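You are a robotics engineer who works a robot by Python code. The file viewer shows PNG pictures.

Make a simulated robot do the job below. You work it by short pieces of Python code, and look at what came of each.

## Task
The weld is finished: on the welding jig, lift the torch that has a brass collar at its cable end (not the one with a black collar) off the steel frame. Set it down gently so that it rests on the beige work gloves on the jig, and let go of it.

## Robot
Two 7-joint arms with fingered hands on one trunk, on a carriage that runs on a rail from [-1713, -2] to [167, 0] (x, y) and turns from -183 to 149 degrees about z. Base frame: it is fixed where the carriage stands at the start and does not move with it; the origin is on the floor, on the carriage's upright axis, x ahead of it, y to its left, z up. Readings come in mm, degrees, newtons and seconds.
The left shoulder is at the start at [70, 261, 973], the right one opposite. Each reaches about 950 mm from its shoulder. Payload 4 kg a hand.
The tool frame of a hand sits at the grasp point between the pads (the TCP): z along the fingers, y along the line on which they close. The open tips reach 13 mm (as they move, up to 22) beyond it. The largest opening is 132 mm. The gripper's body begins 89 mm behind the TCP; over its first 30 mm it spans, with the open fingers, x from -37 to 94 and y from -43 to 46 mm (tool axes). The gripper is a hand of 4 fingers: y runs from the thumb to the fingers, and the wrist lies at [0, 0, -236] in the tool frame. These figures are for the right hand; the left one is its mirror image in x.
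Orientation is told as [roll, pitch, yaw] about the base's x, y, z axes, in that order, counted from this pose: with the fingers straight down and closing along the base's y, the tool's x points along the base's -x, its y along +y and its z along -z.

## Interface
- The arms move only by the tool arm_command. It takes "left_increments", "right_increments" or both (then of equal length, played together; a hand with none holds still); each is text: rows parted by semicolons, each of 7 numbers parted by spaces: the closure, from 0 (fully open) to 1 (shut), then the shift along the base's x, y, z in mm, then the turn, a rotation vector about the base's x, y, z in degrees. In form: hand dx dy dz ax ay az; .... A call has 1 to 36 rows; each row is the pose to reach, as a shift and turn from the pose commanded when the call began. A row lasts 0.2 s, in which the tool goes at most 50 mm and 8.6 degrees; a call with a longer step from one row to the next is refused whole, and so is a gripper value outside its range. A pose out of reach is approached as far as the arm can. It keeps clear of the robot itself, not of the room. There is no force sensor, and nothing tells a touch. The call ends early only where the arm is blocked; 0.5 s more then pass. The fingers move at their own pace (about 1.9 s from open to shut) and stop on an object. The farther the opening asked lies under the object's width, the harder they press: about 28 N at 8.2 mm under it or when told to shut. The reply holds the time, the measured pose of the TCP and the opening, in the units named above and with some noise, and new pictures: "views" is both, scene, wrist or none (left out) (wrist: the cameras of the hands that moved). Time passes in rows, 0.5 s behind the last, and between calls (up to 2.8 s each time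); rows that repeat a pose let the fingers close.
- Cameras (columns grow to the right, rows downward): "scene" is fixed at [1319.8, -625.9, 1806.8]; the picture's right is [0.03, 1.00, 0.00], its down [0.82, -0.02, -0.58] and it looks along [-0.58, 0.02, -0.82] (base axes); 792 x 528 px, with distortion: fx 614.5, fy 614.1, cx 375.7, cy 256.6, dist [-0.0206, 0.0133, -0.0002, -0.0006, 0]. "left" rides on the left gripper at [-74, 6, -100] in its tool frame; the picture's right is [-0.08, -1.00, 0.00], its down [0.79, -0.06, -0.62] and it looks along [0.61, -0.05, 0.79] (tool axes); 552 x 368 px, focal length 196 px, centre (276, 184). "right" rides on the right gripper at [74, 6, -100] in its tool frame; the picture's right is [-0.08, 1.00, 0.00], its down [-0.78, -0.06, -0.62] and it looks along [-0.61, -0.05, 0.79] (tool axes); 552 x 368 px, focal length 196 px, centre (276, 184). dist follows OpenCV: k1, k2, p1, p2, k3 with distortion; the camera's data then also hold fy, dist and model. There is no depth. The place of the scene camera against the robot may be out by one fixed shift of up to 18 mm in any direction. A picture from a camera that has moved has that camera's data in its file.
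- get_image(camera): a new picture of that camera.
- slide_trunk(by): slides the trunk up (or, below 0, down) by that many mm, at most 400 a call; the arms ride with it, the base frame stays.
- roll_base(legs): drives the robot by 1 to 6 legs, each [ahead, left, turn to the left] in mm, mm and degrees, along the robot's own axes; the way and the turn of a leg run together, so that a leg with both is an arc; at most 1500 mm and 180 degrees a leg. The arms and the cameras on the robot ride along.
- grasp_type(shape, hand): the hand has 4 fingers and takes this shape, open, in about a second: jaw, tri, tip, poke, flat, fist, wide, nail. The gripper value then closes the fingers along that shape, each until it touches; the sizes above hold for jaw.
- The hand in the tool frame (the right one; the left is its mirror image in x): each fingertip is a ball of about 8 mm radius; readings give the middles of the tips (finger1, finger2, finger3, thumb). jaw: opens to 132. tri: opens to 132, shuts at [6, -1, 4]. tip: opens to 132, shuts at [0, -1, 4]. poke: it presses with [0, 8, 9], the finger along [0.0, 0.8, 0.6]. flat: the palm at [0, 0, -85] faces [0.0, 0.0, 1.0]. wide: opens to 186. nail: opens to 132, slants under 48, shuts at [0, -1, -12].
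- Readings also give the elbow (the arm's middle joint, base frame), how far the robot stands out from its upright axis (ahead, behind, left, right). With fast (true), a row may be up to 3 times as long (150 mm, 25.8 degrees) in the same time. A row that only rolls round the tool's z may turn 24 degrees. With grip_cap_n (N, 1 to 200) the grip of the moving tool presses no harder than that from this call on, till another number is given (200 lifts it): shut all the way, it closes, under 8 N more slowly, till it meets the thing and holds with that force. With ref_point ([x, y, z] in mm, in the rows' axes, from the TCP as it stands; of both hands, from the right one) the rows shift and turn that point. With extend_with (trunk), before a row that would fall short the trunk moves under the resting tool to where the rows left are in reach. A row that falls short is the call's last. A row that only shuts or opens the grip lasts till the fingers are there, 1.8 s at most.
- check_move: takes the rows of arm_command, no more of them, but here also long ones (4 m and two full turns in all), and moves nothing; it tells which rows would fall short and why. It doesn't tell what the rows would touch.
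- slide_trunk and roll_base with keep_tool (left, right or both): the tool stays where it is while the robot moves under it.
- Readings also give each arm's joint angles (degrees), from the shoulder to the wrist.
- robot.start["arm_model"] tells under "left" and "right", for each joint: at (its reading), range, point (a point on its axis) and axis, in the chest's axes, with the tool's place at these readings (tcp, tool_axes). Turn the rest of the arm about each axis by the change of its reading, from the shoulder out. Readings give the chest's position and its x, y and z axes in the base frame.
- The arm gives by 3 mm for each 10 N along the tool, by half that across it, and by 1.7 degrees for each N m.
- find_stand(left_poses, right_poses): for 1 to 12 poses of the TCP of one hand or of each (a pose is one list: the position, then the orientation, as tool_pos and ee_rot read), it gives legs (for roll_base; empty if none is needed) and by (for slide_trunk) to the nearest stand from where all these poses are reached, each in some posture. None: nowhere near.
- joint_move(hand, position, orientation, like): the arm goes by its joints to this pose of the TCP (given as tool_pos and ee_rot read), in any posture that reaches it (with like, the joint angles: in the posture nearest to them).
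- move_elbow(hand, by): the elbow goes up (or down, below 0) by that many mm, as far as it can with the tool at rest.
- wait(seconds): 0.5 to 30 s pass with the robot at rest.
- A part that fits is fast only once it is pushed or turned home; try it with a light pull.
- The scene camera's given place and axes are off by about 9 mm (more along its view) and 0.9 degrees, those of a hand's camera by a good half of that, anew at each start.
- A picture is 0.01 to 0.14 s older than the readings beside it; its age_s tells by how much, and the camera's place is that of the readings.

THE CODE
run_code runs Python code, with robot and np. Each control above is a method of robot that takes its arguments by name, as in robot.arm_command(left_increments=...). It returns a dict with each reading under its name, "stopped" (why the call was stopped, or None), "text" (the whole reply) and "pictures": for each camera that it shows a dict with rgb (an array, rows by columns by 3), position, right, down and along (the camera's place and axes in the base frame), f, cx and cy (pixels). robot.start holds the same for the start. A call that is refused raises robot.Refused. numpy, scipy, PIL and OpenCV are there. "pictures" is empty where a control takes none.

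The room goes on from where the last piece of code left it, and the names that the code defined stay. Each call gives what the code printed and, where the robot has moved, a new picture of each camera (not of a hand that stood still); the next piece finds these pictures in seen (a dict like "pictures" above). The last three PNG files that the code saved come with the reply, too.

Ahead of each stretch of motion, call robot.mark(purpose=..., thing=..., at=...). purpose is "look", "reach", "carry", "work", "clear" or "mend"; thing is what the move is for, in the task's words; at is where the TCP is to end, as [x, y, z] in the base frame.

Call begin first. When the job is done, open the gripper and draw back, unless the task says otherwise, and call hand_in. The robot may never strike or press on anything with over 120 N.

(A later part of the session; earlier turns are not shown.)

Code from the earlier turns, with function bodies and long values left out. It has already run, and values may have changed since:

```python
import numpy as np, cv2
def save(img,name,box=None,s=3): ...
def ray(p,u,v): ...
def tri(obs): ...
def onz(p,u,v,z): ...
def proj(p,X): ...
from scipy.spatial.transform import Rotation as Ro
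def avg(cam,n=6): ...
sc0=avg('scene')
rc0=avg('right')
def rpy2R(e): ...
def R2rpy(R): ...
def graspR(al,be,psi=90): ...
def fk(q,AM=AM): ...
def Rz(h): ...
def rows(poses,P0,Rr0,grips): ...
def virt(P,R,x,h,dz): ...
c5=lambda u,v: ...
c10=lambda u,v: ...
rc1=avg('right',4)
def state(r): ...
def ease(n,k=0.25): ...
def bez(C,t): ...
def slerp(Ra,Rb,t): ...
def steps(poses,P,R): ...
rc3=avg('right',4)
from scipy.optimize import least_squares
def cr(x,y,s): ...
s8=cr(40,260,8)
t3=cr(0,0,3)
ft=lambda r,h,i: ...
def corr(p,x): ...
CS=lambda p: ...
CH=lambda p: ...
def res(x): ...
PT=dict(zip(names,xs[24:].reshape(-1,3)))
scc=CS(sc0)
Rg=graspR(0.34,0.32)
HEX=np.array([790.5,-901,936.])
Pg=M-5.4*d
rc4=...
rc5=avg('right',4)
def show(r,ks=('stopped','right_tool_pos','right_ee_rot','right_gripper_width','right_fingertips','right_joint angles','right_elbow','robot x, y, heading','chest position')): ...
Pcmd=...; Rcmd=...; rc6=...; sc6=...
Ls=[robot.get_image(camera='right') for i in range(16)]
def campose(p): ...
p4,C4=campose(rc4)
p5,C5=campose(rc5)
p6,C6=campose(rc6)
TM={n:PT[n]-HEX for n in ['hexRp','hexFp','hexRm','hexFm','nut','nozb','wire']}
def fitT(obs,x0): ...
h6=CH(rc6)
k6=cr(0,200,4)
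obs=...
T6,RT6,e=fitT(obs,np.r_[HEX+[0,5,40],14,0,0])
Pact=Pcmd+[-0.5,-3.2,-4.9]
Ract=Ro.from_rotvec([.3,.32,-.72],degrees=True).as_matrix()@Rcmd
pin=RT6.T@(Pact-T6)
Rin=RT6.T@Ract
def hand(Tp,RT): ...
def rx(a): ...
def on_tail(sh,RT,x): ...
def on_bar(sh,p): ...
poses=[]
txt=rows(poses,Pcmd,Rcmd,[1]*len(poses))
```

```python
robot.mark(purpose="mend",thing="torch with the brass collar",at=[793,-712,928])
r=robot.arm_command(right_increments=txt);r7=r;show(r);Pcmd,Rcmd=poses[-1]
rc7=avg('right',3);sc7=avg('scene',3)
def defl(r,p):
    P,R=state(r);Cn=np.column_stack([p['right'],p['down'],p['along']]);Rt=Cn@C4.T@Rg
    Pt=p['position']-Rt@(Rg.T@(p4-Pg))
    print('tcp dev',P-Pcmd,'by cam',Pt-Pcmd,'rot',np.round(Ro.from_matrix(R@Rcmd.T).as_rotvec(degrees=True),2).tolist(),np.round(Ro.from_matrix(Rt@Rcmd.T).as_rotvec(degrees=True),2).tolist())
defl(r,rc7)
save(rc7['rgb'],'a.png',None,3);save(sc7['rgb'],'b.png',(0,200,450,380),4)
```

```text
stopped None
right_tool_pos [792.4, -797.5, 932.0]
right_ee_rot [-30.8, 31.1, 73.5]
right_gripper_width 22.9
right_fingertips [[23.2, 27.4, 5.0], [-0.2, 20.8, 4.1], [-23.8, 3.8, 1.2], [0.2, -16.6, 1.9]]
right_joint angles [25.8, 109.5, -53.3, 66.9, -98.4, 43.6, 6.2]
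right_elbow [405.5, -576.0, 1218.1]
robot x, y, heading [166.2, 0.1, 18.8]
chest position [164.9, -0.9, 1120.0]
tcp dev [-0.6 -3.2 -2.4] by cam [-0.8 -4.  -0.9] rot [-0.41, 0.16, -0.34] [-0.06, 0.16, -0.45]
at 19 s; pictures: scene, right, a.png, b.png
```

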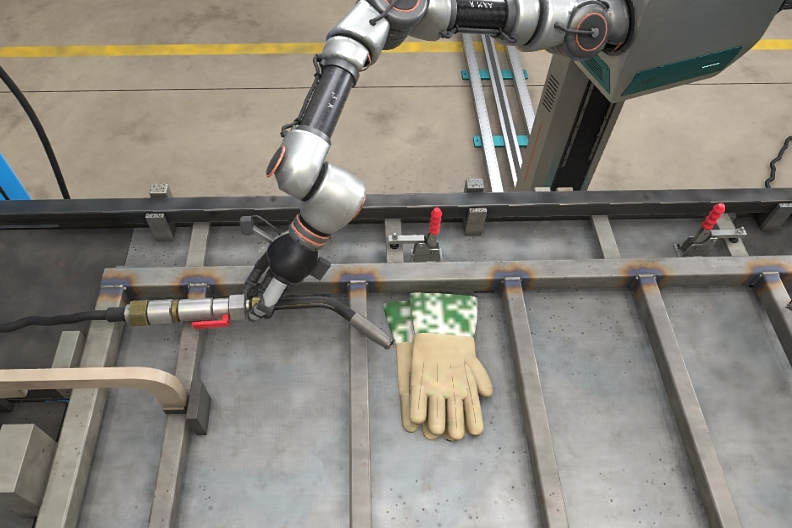

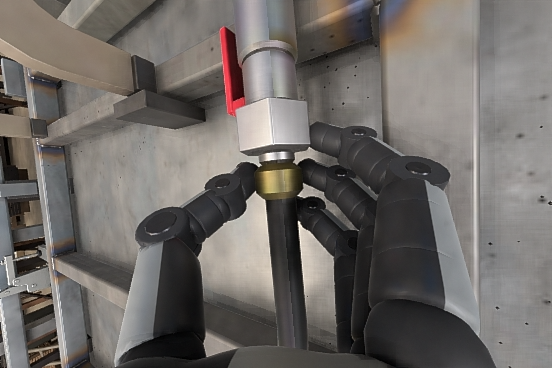

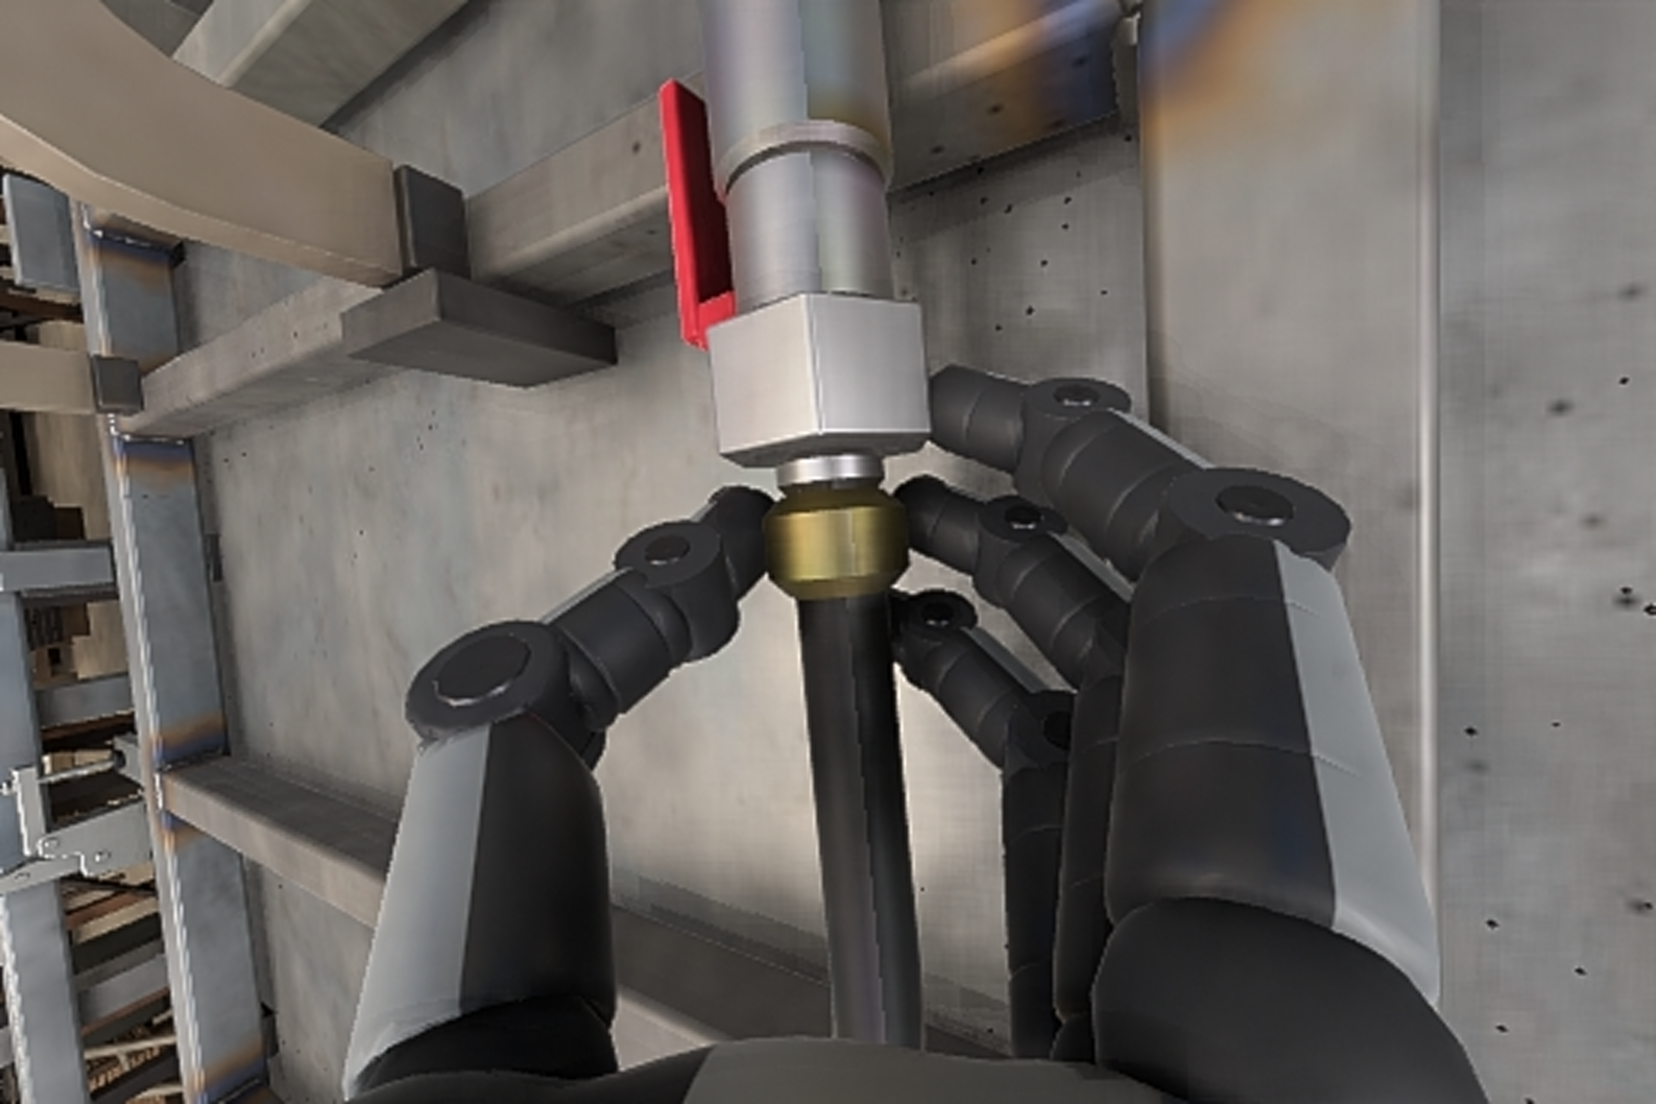

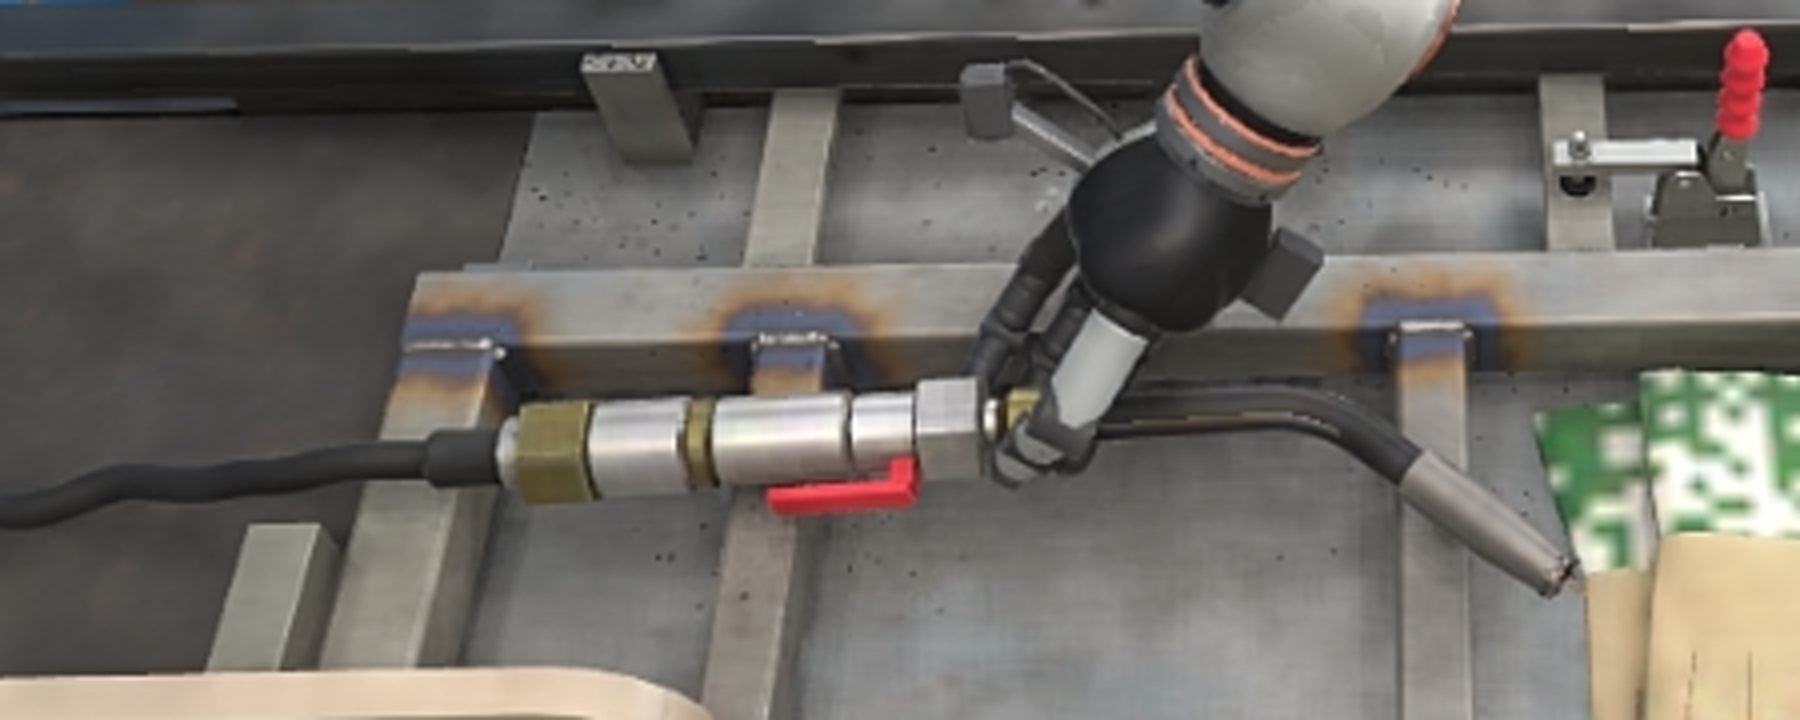

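```python
h7=CH(rc7)
obs=[(h7,'hexRp',t3(707,326),.5),(h7,'hexFp',t3(719,453),.5),(h7,'hexRm',t3(809,294),.5),(h7,'hexFm',t3(820,431),.5),(h7,'nut',t3(837,537),.3),
(scc,'tail',k6(427,460),1),(scc,'wire',k6(1582,587),1),(scc,'nozb',k6(1410,470),1),(scc,'hexRp',k6(917,430),1),(scc,'hexFp',k6(976,429),1),(scc,'hexRm',k6(919,382),1),(scc,'hexFm',k6(976,380),1),(scc,'collar',k6(555,452),.7)]
T7,RT7,e=fitT(obs,np.r_[HEX+[0,78,0],0,0,0]);print(T7,Ro.from_matrix(RT7).as_rotvec(degrees=True),e)
for n in ['tail','collar','nozb','wire']:print(n,T7+RT7@TM[n])
Pact=Pcmd+[-.7,-3.6,-1.6];Ract=Ro.from_rotvec([-.2,.16,-.4],degrees=True).as_matrix()@Rcmd
pin=RT7.T@(Pact-T7);Rin=RT7.T@Ract;print(pin,Rin[:,2])
```

```text
[ 790.2 -826.   934.4] [1.  4.9 2.4] [-0.1 -0.1 -0.2 -0.6  0.2 -1.6  0.3 -0.3 -0.3 -0.3  0.1  0.3  1.3  1.4
  1.5 -0.3  0.4  0.2  0.1 -0.2  0.2  0.   0.8 -0.2 -0.   0.2]
tail [  799.  -1040.8   930.2]
collar [ 796.9 -989.3  931.2]
nozb [ 816.8 -640.1  939.2]
wire [ 870.9 -573.9  934.1]
[ 3.4 28.  -1.8] [ 0.4 -0.6 -0.7]
at 19 s; pictures: none, as the robot has not moved
```

```python
def ry(a):return Ro.from_euler('y',a,degrees=True).as_matrix()
poses=[]
for sh,p,ro,yw,sag in [(81,0,4,2,1.6),(93,-.9,3,1.5,1.8),(107,-1.5,2.3,1,2.2),(120,-1.8,2,.8,2.4),(131,-1.9,2,.8,2.3),(140,-1.9,2,.8,2.2),(147,-1.9,2,.8,2),(151,-1.9,2,.8,1.2)]:
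    RT=Rz(yw)@rx(p)@ry(ro);s=11-sh
    Tp=np.array([791,-901+sh,933.8-s*np.sin(np.radians(p))]);P,R=hand(Tp,RT);poses.append((P+[.7,3.6,sag],R))
for P,R in poses:print(P,R2rpy(R))
print(steps(poses,Pcmd,Rcmd))
txt=rows(poses,Pcmd,Rcmd,[1]*len(poses))
c=robot.check_move(right_increments=txt);print(c['text'])
if 'every row' in c['text']:
    robot.mark(purpose="mend",thing="torch with the brass collar",at=[float(v) for v in poses[-1][0]])
    r=robot.arm_command(right_increments=txt);r8=r;show(r);Pcmd,Rcmd=poses[-1]
    rc8=avg('right',3);sc8=avg('scene',3);defl(r,rc8)
    save(rc8['rgb'],'a.png',None,3);save(sc8['rgb'],'b.png',(0,200,480,380),4)
```

```text
[ 793.9 -788.3  933.3] [-32.1  31.7  72.4]
[ 794.2 -776.4  931.9] [-33.6  32.2  71.1]
[ 794.5 -762.4  930.8] [-34.6  32.5  70.1]
[ 794.6 -749.5  930. ] [-35.1  32.7  69.7]
[ 794.6 -738.5  929.3] [-35.1  32.7  69.6]
[ 794.6 -729.5  928.9] [-35.1  32.7  69.6]
[ 794.6 -722.5  928.4] [-35.1  32.7  69.6]
[ 794.6 -718.5  927.5] [-35.1  32.7  69.6]
[14.   1.7]
every row is in reach
right fingertips at the last pose, as now bent (base frame): [[766.0, -739.0, 923.0], [777.0, -720.0, 914.0], [798.0, -701.0, 911.0], [810.0, -719.0, 933.0]]
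stopped None
right_tool_pos [795.0, -718.3, 926.4]
right_ee_rot [-35.3, 32.5, 69.6]
right_gripper_width 1.3
right_fingertips [[23.2, 10.5, 4.6], [-0.4, 11.4, 5.1], [-23.8, -9.7, -1.6], [0.3, 2.5, -4.0]]
right_joint angles [21.4, 112.3, -47.2, 85.0, -115.8, 50.0, 33.0]
right_elbow [407.3, -565.3, 1239.8]
robot x, y, heading [166.2, 0.1, 18.8]
chest position [166.4, -0.2, 1120.6]
tcp dev [ 0.4  0.2 -1.1] by cam [0.4 0.4 0.2] rot [0.19, -0.21, 0.05] [0.33, -0.19, -0.08]
at 21 s; pictures: scene, right, a.png, b.png
```

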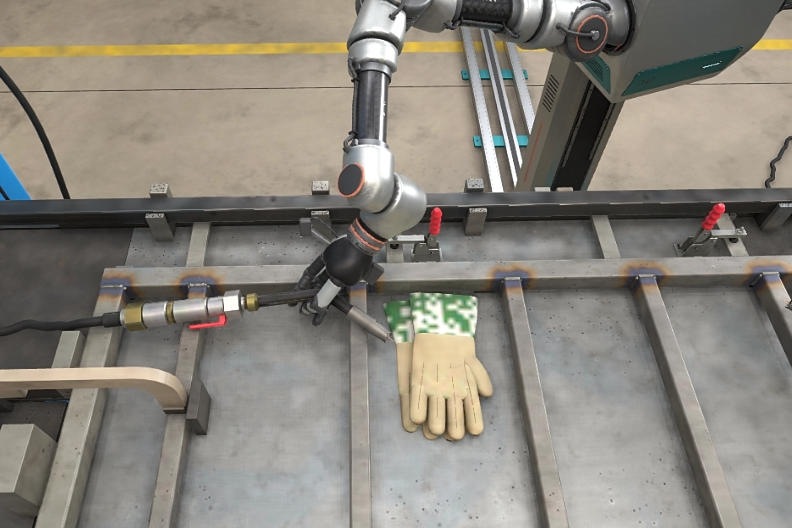

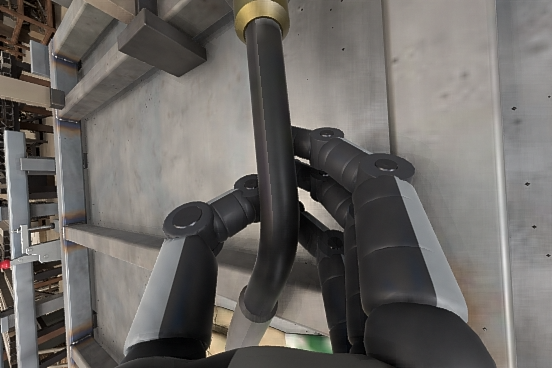

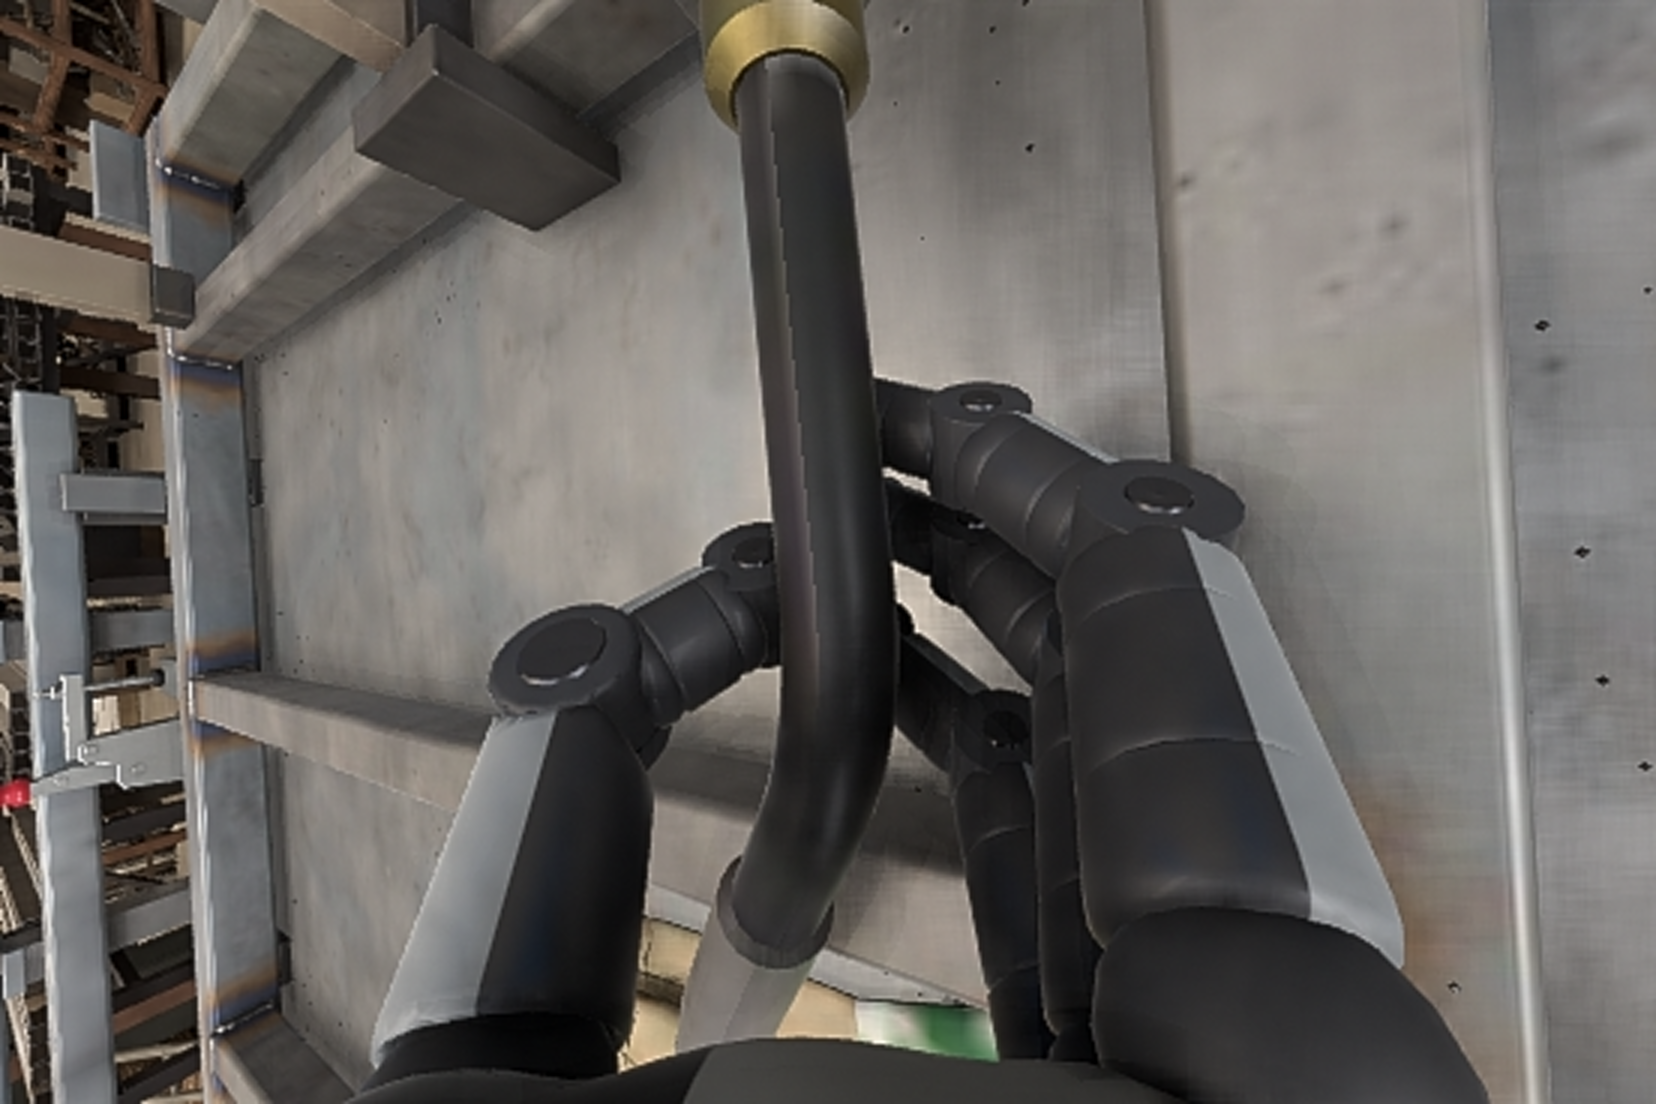

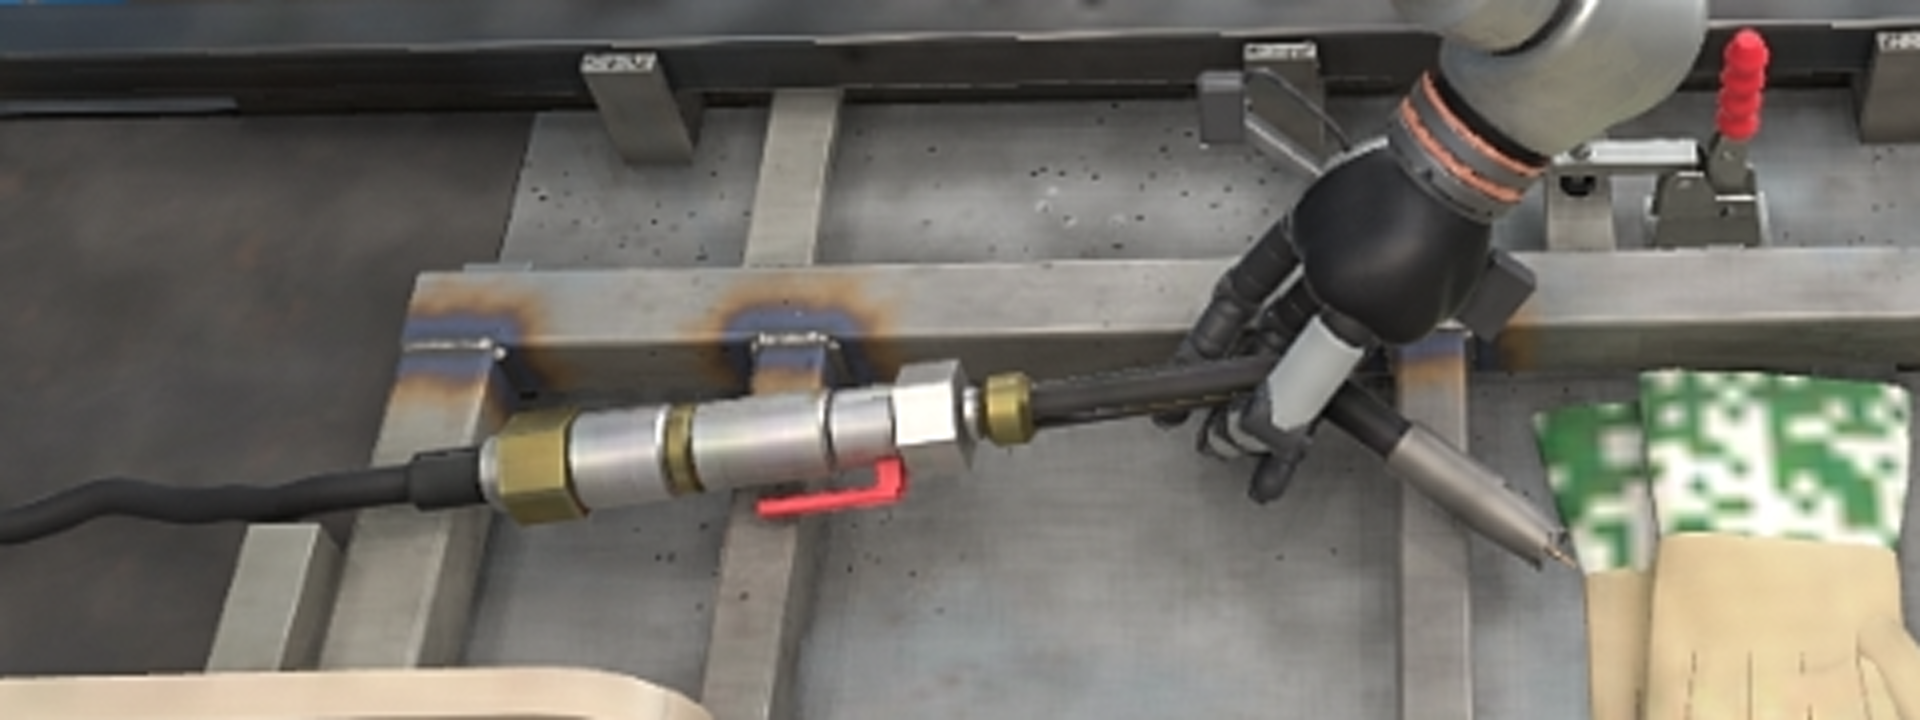

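```python
h8=CH(rc8)
TM['neck60']=np.array([0,43.,0])
obs=[(h8,'nozb',t3(775,912),.5),(h8,'neck60',t3(791,102),.1),
(scc,'tail',k6(412,481),1),(scc,'wire',k6(1578,568),1),(scc,'nozb',k6(1402,447),1),(scc,'nut',k6(1008,407),1),(scc,'collar',k6(537,467),.7),(scc,'ring',k6(680,448),.7),(scc,'hexRp',k6(897,444),1),(scc,'hexFp',k6(953,439),1),(scc,'hexRm',k6(896,386),1),(scc,'hexFm',k6(952,380),1)]
T8,RT8,e=fitT(obs,np.r_[HEX+[0,65,8],6,25,4]);print(T8,Ro.from_matrix(RT8).as_euler('yxz',degrees=True),e)
for n in ['tail','collar','nozb','wire']:print(n,T8+RT8@TM[n])
for s in [-215,-190,-178,-82,90,120]:print(s,T8+RT8@[0,s,0],Rcmd.T@(T8+RT8@[0,s,0]-Pcmd))
for n,X in dict(f1=[23,35,5],f3=[-23,35,5],dip3=[-23,47,-12],pip3=[-23,52,-48],pip1=[23,52,-48],th=[0,-37,4]).items():print(n,Pcmd+Rcmd@np.array(X))
save(sc8['rgb'],'a.png',(0,270,280,360),7)
```

```text
[ 788.9 -833.1  941. ] [27.9  3.4  4.8] [-0.9 -4.3  0.3  0.5 -0.7 -0.  -0.4 -0.6 -0.2 -0.9  0.4  0.  -0.2 -0.3
  0.9 -0.1  1.   0.   1.4 -0.3 -0.5  0.5  0.5  0.3]
tail [  806.8 -1046.9   928. ]
collar [ 802.5 -995.7  931.1]
nozb [ 805.3 -646.   939.8]
wire [ 849.4 -576.7  915.7]
-215 [  806.8 -1046.9   928. ] [255.7  -8.6 206.4]
-190 [  804.7 -1022.1   929.5] [237.5  -7.7 189.2]
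-178 [  803.7 -1010.1   930.3] [228.8  -7.2 181. ]
-82 [ 795.7 -914.6  936. ] [159.   -3.7 115.2]
90 [ 781.4 -743.6  946.4] [33.9  2.6 -2.6]
120 [ 778.9 -713.7  948.2] [ 12.    3.7 -23.2]
f1 [ 759.2 -739.9  919.5]
f3 [ 772.6 -703.7  894.7]
dip3 [ 755.6 -693.3  900.5]
pip3 [ 737.3 -671.2  922.9]
pip1 [ 723.9 -707.5  947.8]
th [ 828.5 -720.7  942.6]
at 21 s; pictures: a.png
```

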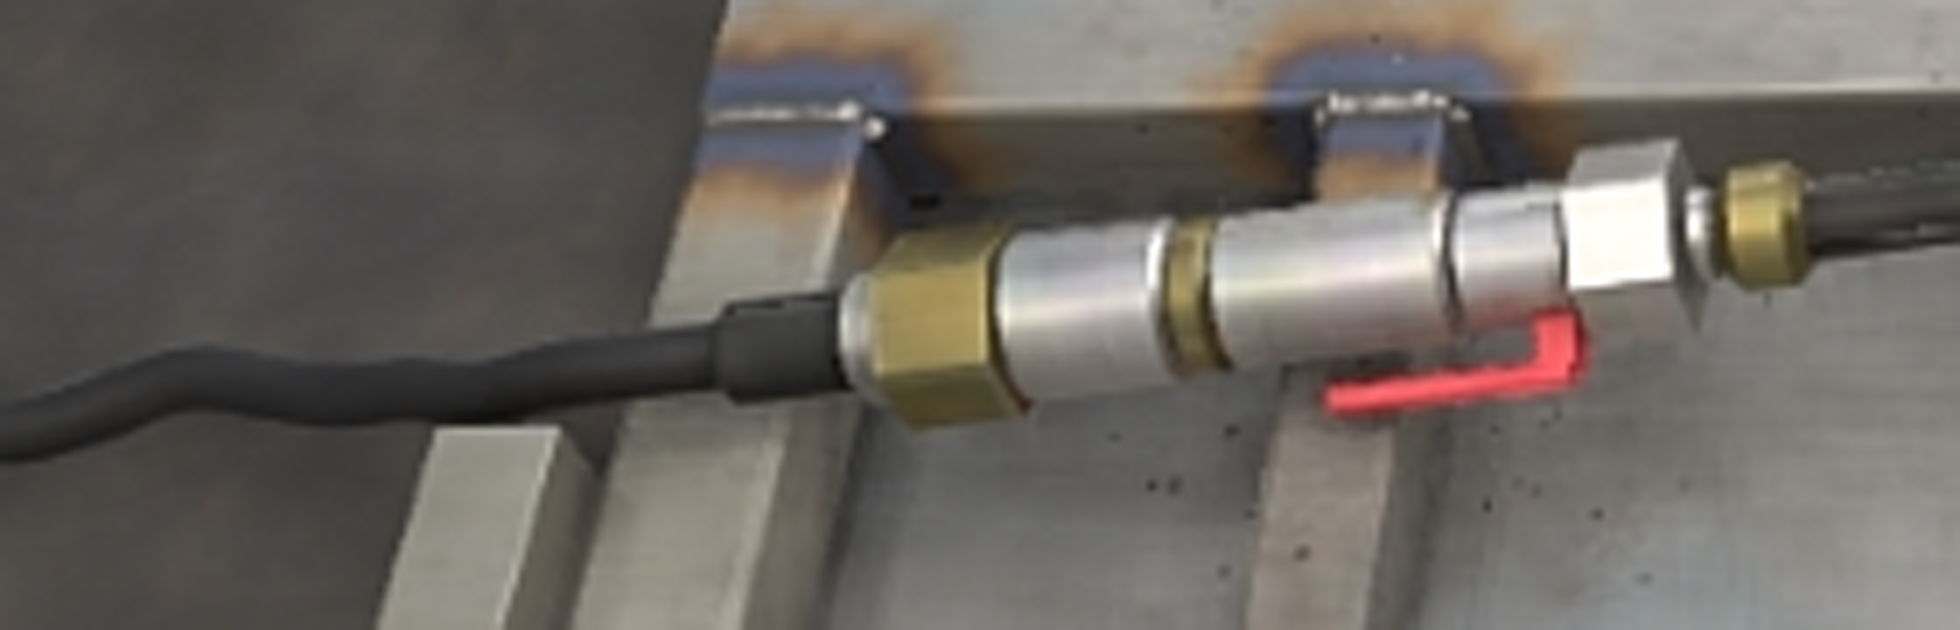

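```python
Rn=graspR(0.27,0.27);Pn=np.array([768,-838,1003.])
P1=Pcmd+[-7,-2,25]
poses=[(Pcmd,Rcmd),(Pcmd+[0,0,2],Rcmd),(Pcmd+[-1,0,10],Rcmd),(P1,Rcmd)]
ts=[.14,.29,.45,.61,.76,.88,.96,1]
poses+=[(bez([P1,P1+[-18,-8,50],Pn+[0,45,8],Pn],t),slerp(Rcmd,Rn,t)) for t in ts]
grips=[.75,.68,.6,.55]+[.5]*len(ts)
print(steps(poses,Pcmd,Rcmd))
for (P,R),g in zip(poses,grips):
    hh=8+66*(1-g);print(P,[np.round(P+R@np.array(X)).tolist() for X in ([23,hh,5],[-23,hh,5],[0,-hh,4])])
txt=rows(poses,Pcmd,Rcmd,grips)
c=robot.check_move(right_increments=txt);print(c['text'])
if 'every row' in c['text']:
    robot.mark(purpose="mend",thing="torch with the brass collar",at=[float(v) for v in Pn])
    r=robot.arm_command(right_increments=txt);r9=r;show(r);Pcmd,Rcmd=poses[-1]
    rc9=avg('right',3);sc9=avg('scene',3);defl(r,rc9)
    save(rc9['rgb'],'a.png',None,3);save(sc9['rgb'],'b.png',(0,200,480,380),4)
```

```text
[23.3  4.1]
[ 794.6 -718.5  927.5] [[768.0, -740.0, 925.0], [782.0, -704.0, 900.0], [818.0, -721.0, 937.0]]
[ 794.6 -718.5  929.5] [[764.0, -740.0, 924.0], [778.0, -704.0, 900.0], [822.0, -721.0, 941.0]]
[ 793.6 -718.5  937.5] [[759.0, -740.0, 930.0], [772.0, -704.0, 905.0], [825.0, -721.0, 951.0]]
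[ 787.6 -720.5  952.5] [[750.0, -742.0, 943.0], [763.0, -706.0, 918.0], [822.0, -723.0, 968.0]]
[ 781.  -726.9  971.1] [[740.0, -749.0, 960.0], [752.0, -711.0, 937.0], [819.0, -729.0, 987.0]]
[ 775.7 -739.8  986.1] [[735.0, -762.0, 976.0], [746.0, -723.0, 954.0], [814.0, -742.0, 1001.0]]
[ 771.9 -758.7  997.1] [[732.0, -781.0, 987.0], [740.0, -740.0, 967.0], [811.0, -761.0, 1010.0]]
[ 769.6 -781.  1003.3] [[729.0, -804.0, 993.0], [737.0, -762.0, 975.0], [809.0, -783.0, 1015.0]]
[ 768.5 -803.3 1005.6] [[728.0, -826.0, 995.0], [734.0, -783.0, 980.0], [808.0, -805.0, 1016.0]]
[ 768.1 -821.1 1005.1] [[728.0, -844.0, 995.0], [733.0, -801.0, 981.0], [808.0, -822.0, 1014.0]]
[ 768.  -832.5 1003.9] [[728.0, -856.0, 994.0], [732.0, -812.0, 981.0], [808.0, -834.0, 1012.0]]
[ 768. -838. 1003.] [[728.0, -861.0, 993.0], [732.0, -817.0, 981.0], [808.0, -839.0, 1011.0]]
every row is in reach
right fingertips at the last pose, as now bent (base frame): [[756.0, -861.0, 1001.0], [758.0, -839.0, 994.0], [779.0, -815.0, 1000.0], [764.0, -837.0, 1004.0]]
stopped None
right_tool_pos [768.0, -836.8, 1000.7]
right_ee_rot [-16.9, 15.0, 85.5]
right_gripper_width 65.1
right_fingertips [[23.5, 39.9, 5.1], [0.5, 40.9, 4.8], [-22.8, 40.6, 6.2], [-0.1, -41.7, 4.3]]
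right_joint angles [16.1, 101.7, -26.9, 31.0, -75.8, 71.8, -41.7]
right_elbow [442.0, -570.3, 1186.1]
robot x, y, heading [166.2, 0.1, 18.8]
chest position [164.7, -0.5, 1121.7]
tcp dev [ 0.   1.2 -2.3] by cam [-0.7  1.  -0.9] rot [0.02, -0.02, 0.0] [-0.03, 0.04, -0.03]
at 25 s; pictures: scene, right, a.png, b.png
```

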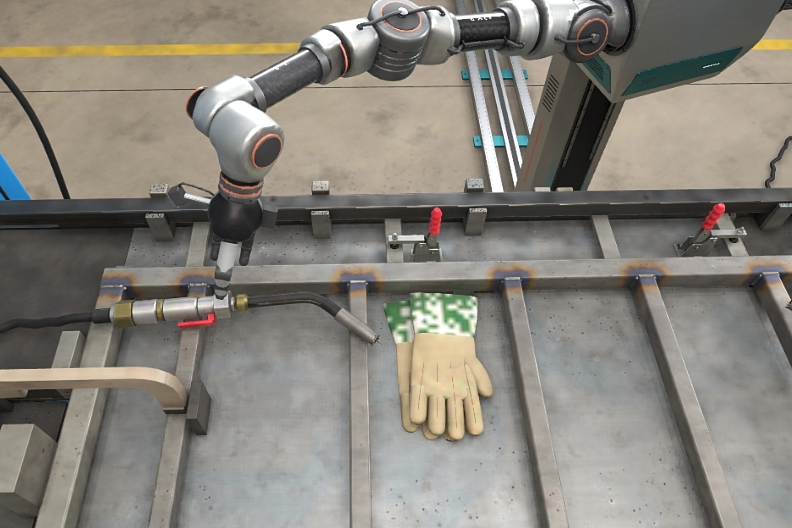

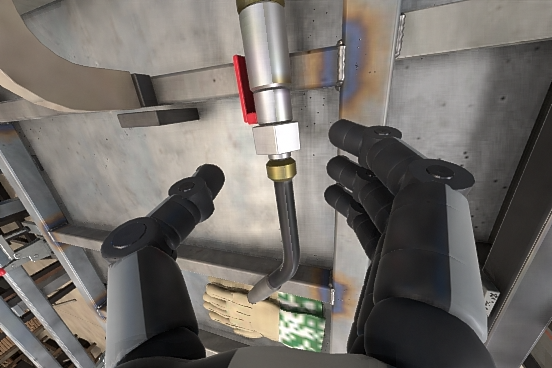

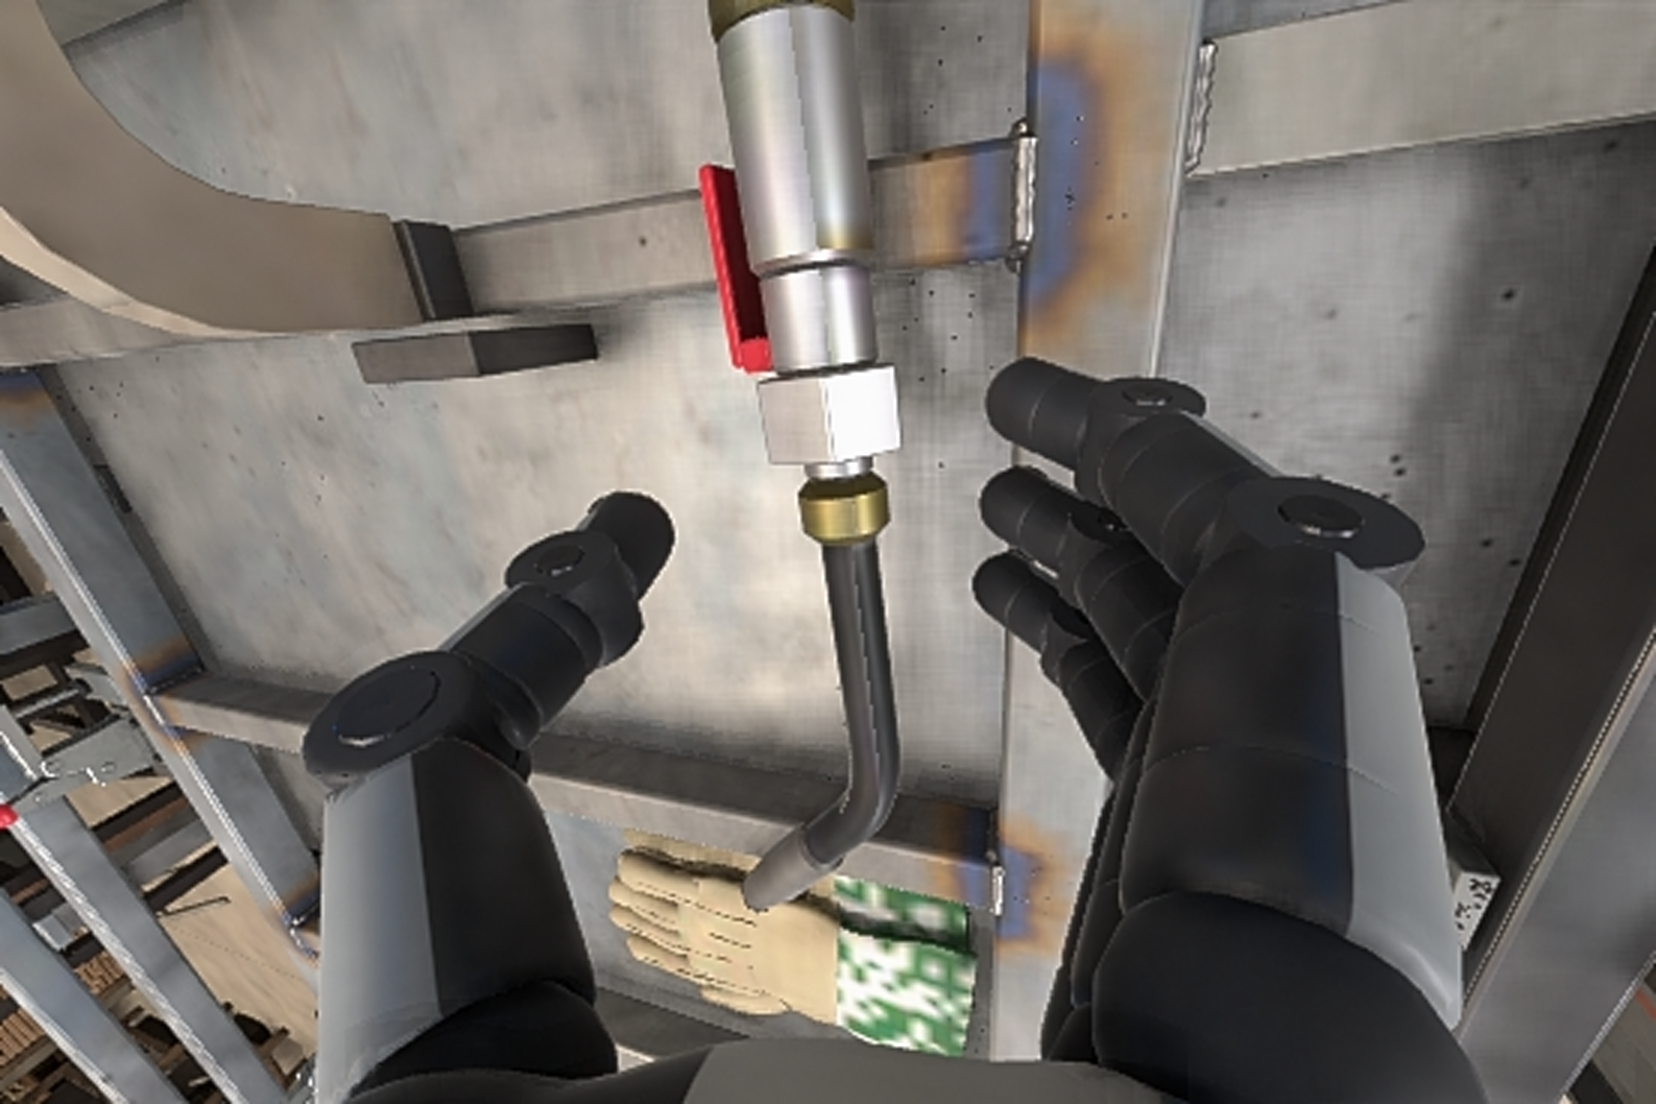

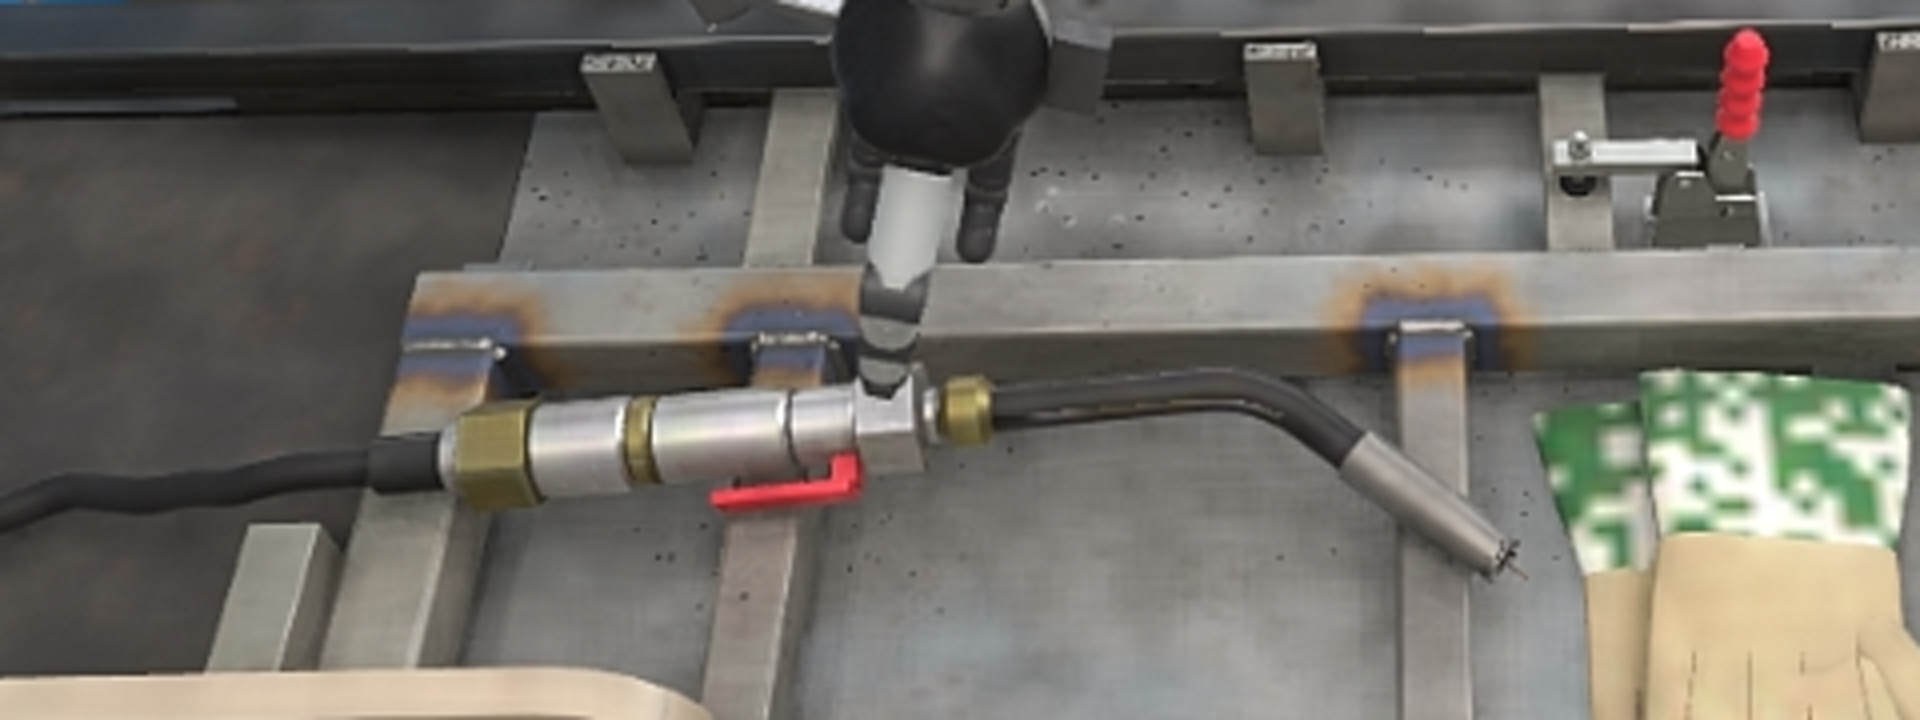

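```python
h9=CH(rc9)
obs=[(h9,'nozb',t3(825,848),.3),(h9,'nut',t3(845,509),.4),(h9,'hexRp',t3(757,381),0),(h9,'hexFm',t3(834,462),0),
(scc,'tail',k6(370,464),1),(scc,'wire',k6(1528,580),1),(scc,'nozb',k6(1355,451),1),(scc,'nut',k6(968,410),1),(scc,'collar',k6(494,456),.7),(scc,'ring',k6(640,440),.7),(scc,'hexRp',k6(858,436),1),(scc,'hexFp',k6(917,433),1)]
T9,RT9,e=fitT(obs,np.r_[HEX+[0,50,4],3,15,4]);print(T9,Ro.from_matrix(RT9).as_euler('yxz',degrees=True),e)
for n in ['hexRp','hexFp','hexRm','hexFm']:print(n,proj(h9,T9+RT9@TM[n])*3+1.5)
for n in ['tail','collar','nozb','wire']:print(n,T9+RT9@TM[n])
st=np.vstack([x['rgb'][290:345,0:160] for x in (sc0,sc6,sc7,sc8,sc9)])
g=(255*(st/255.)**0.6).astype(np.uint8);save(g,'a.png',None,5)
g=(255*(rc1['rgb']/255.)**0.6).astype(np.uint8);save(g,'b.png',(0,140,160,280),9)
g=(255*(rc0['rgb']/255.)**0.6).astype(np.uint8);save(g,'c.png',(0,190,130,310),10)
```

```text
[ 785.6 -850.7  937.1] [22.2  2.4  3.7] [-0.6 -0.8 -0.4 -1.  -0.   0.  -0.  -0.  -0.3  0.4  0.1 -0.3  0.4  0.4
  0.2 -0.5  0.3 -0.4  0.8 -0.1 -0.   0.1 -0.3 -0.2]
hexRp [752.1 382.6]
hexFp [765.1 460.6]
hexRm [813.5 372.2]
hexFm [825.  460.9]
tail [  799.3 -1065.1   928.1]
collar [  796.1 -1013.7   930.3]
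nozb [ 806.7 -664.   935.7]
wire [ 854.7 -596.1  915.5]
at 25 s; pictures: a.png, b.png, c.png
```

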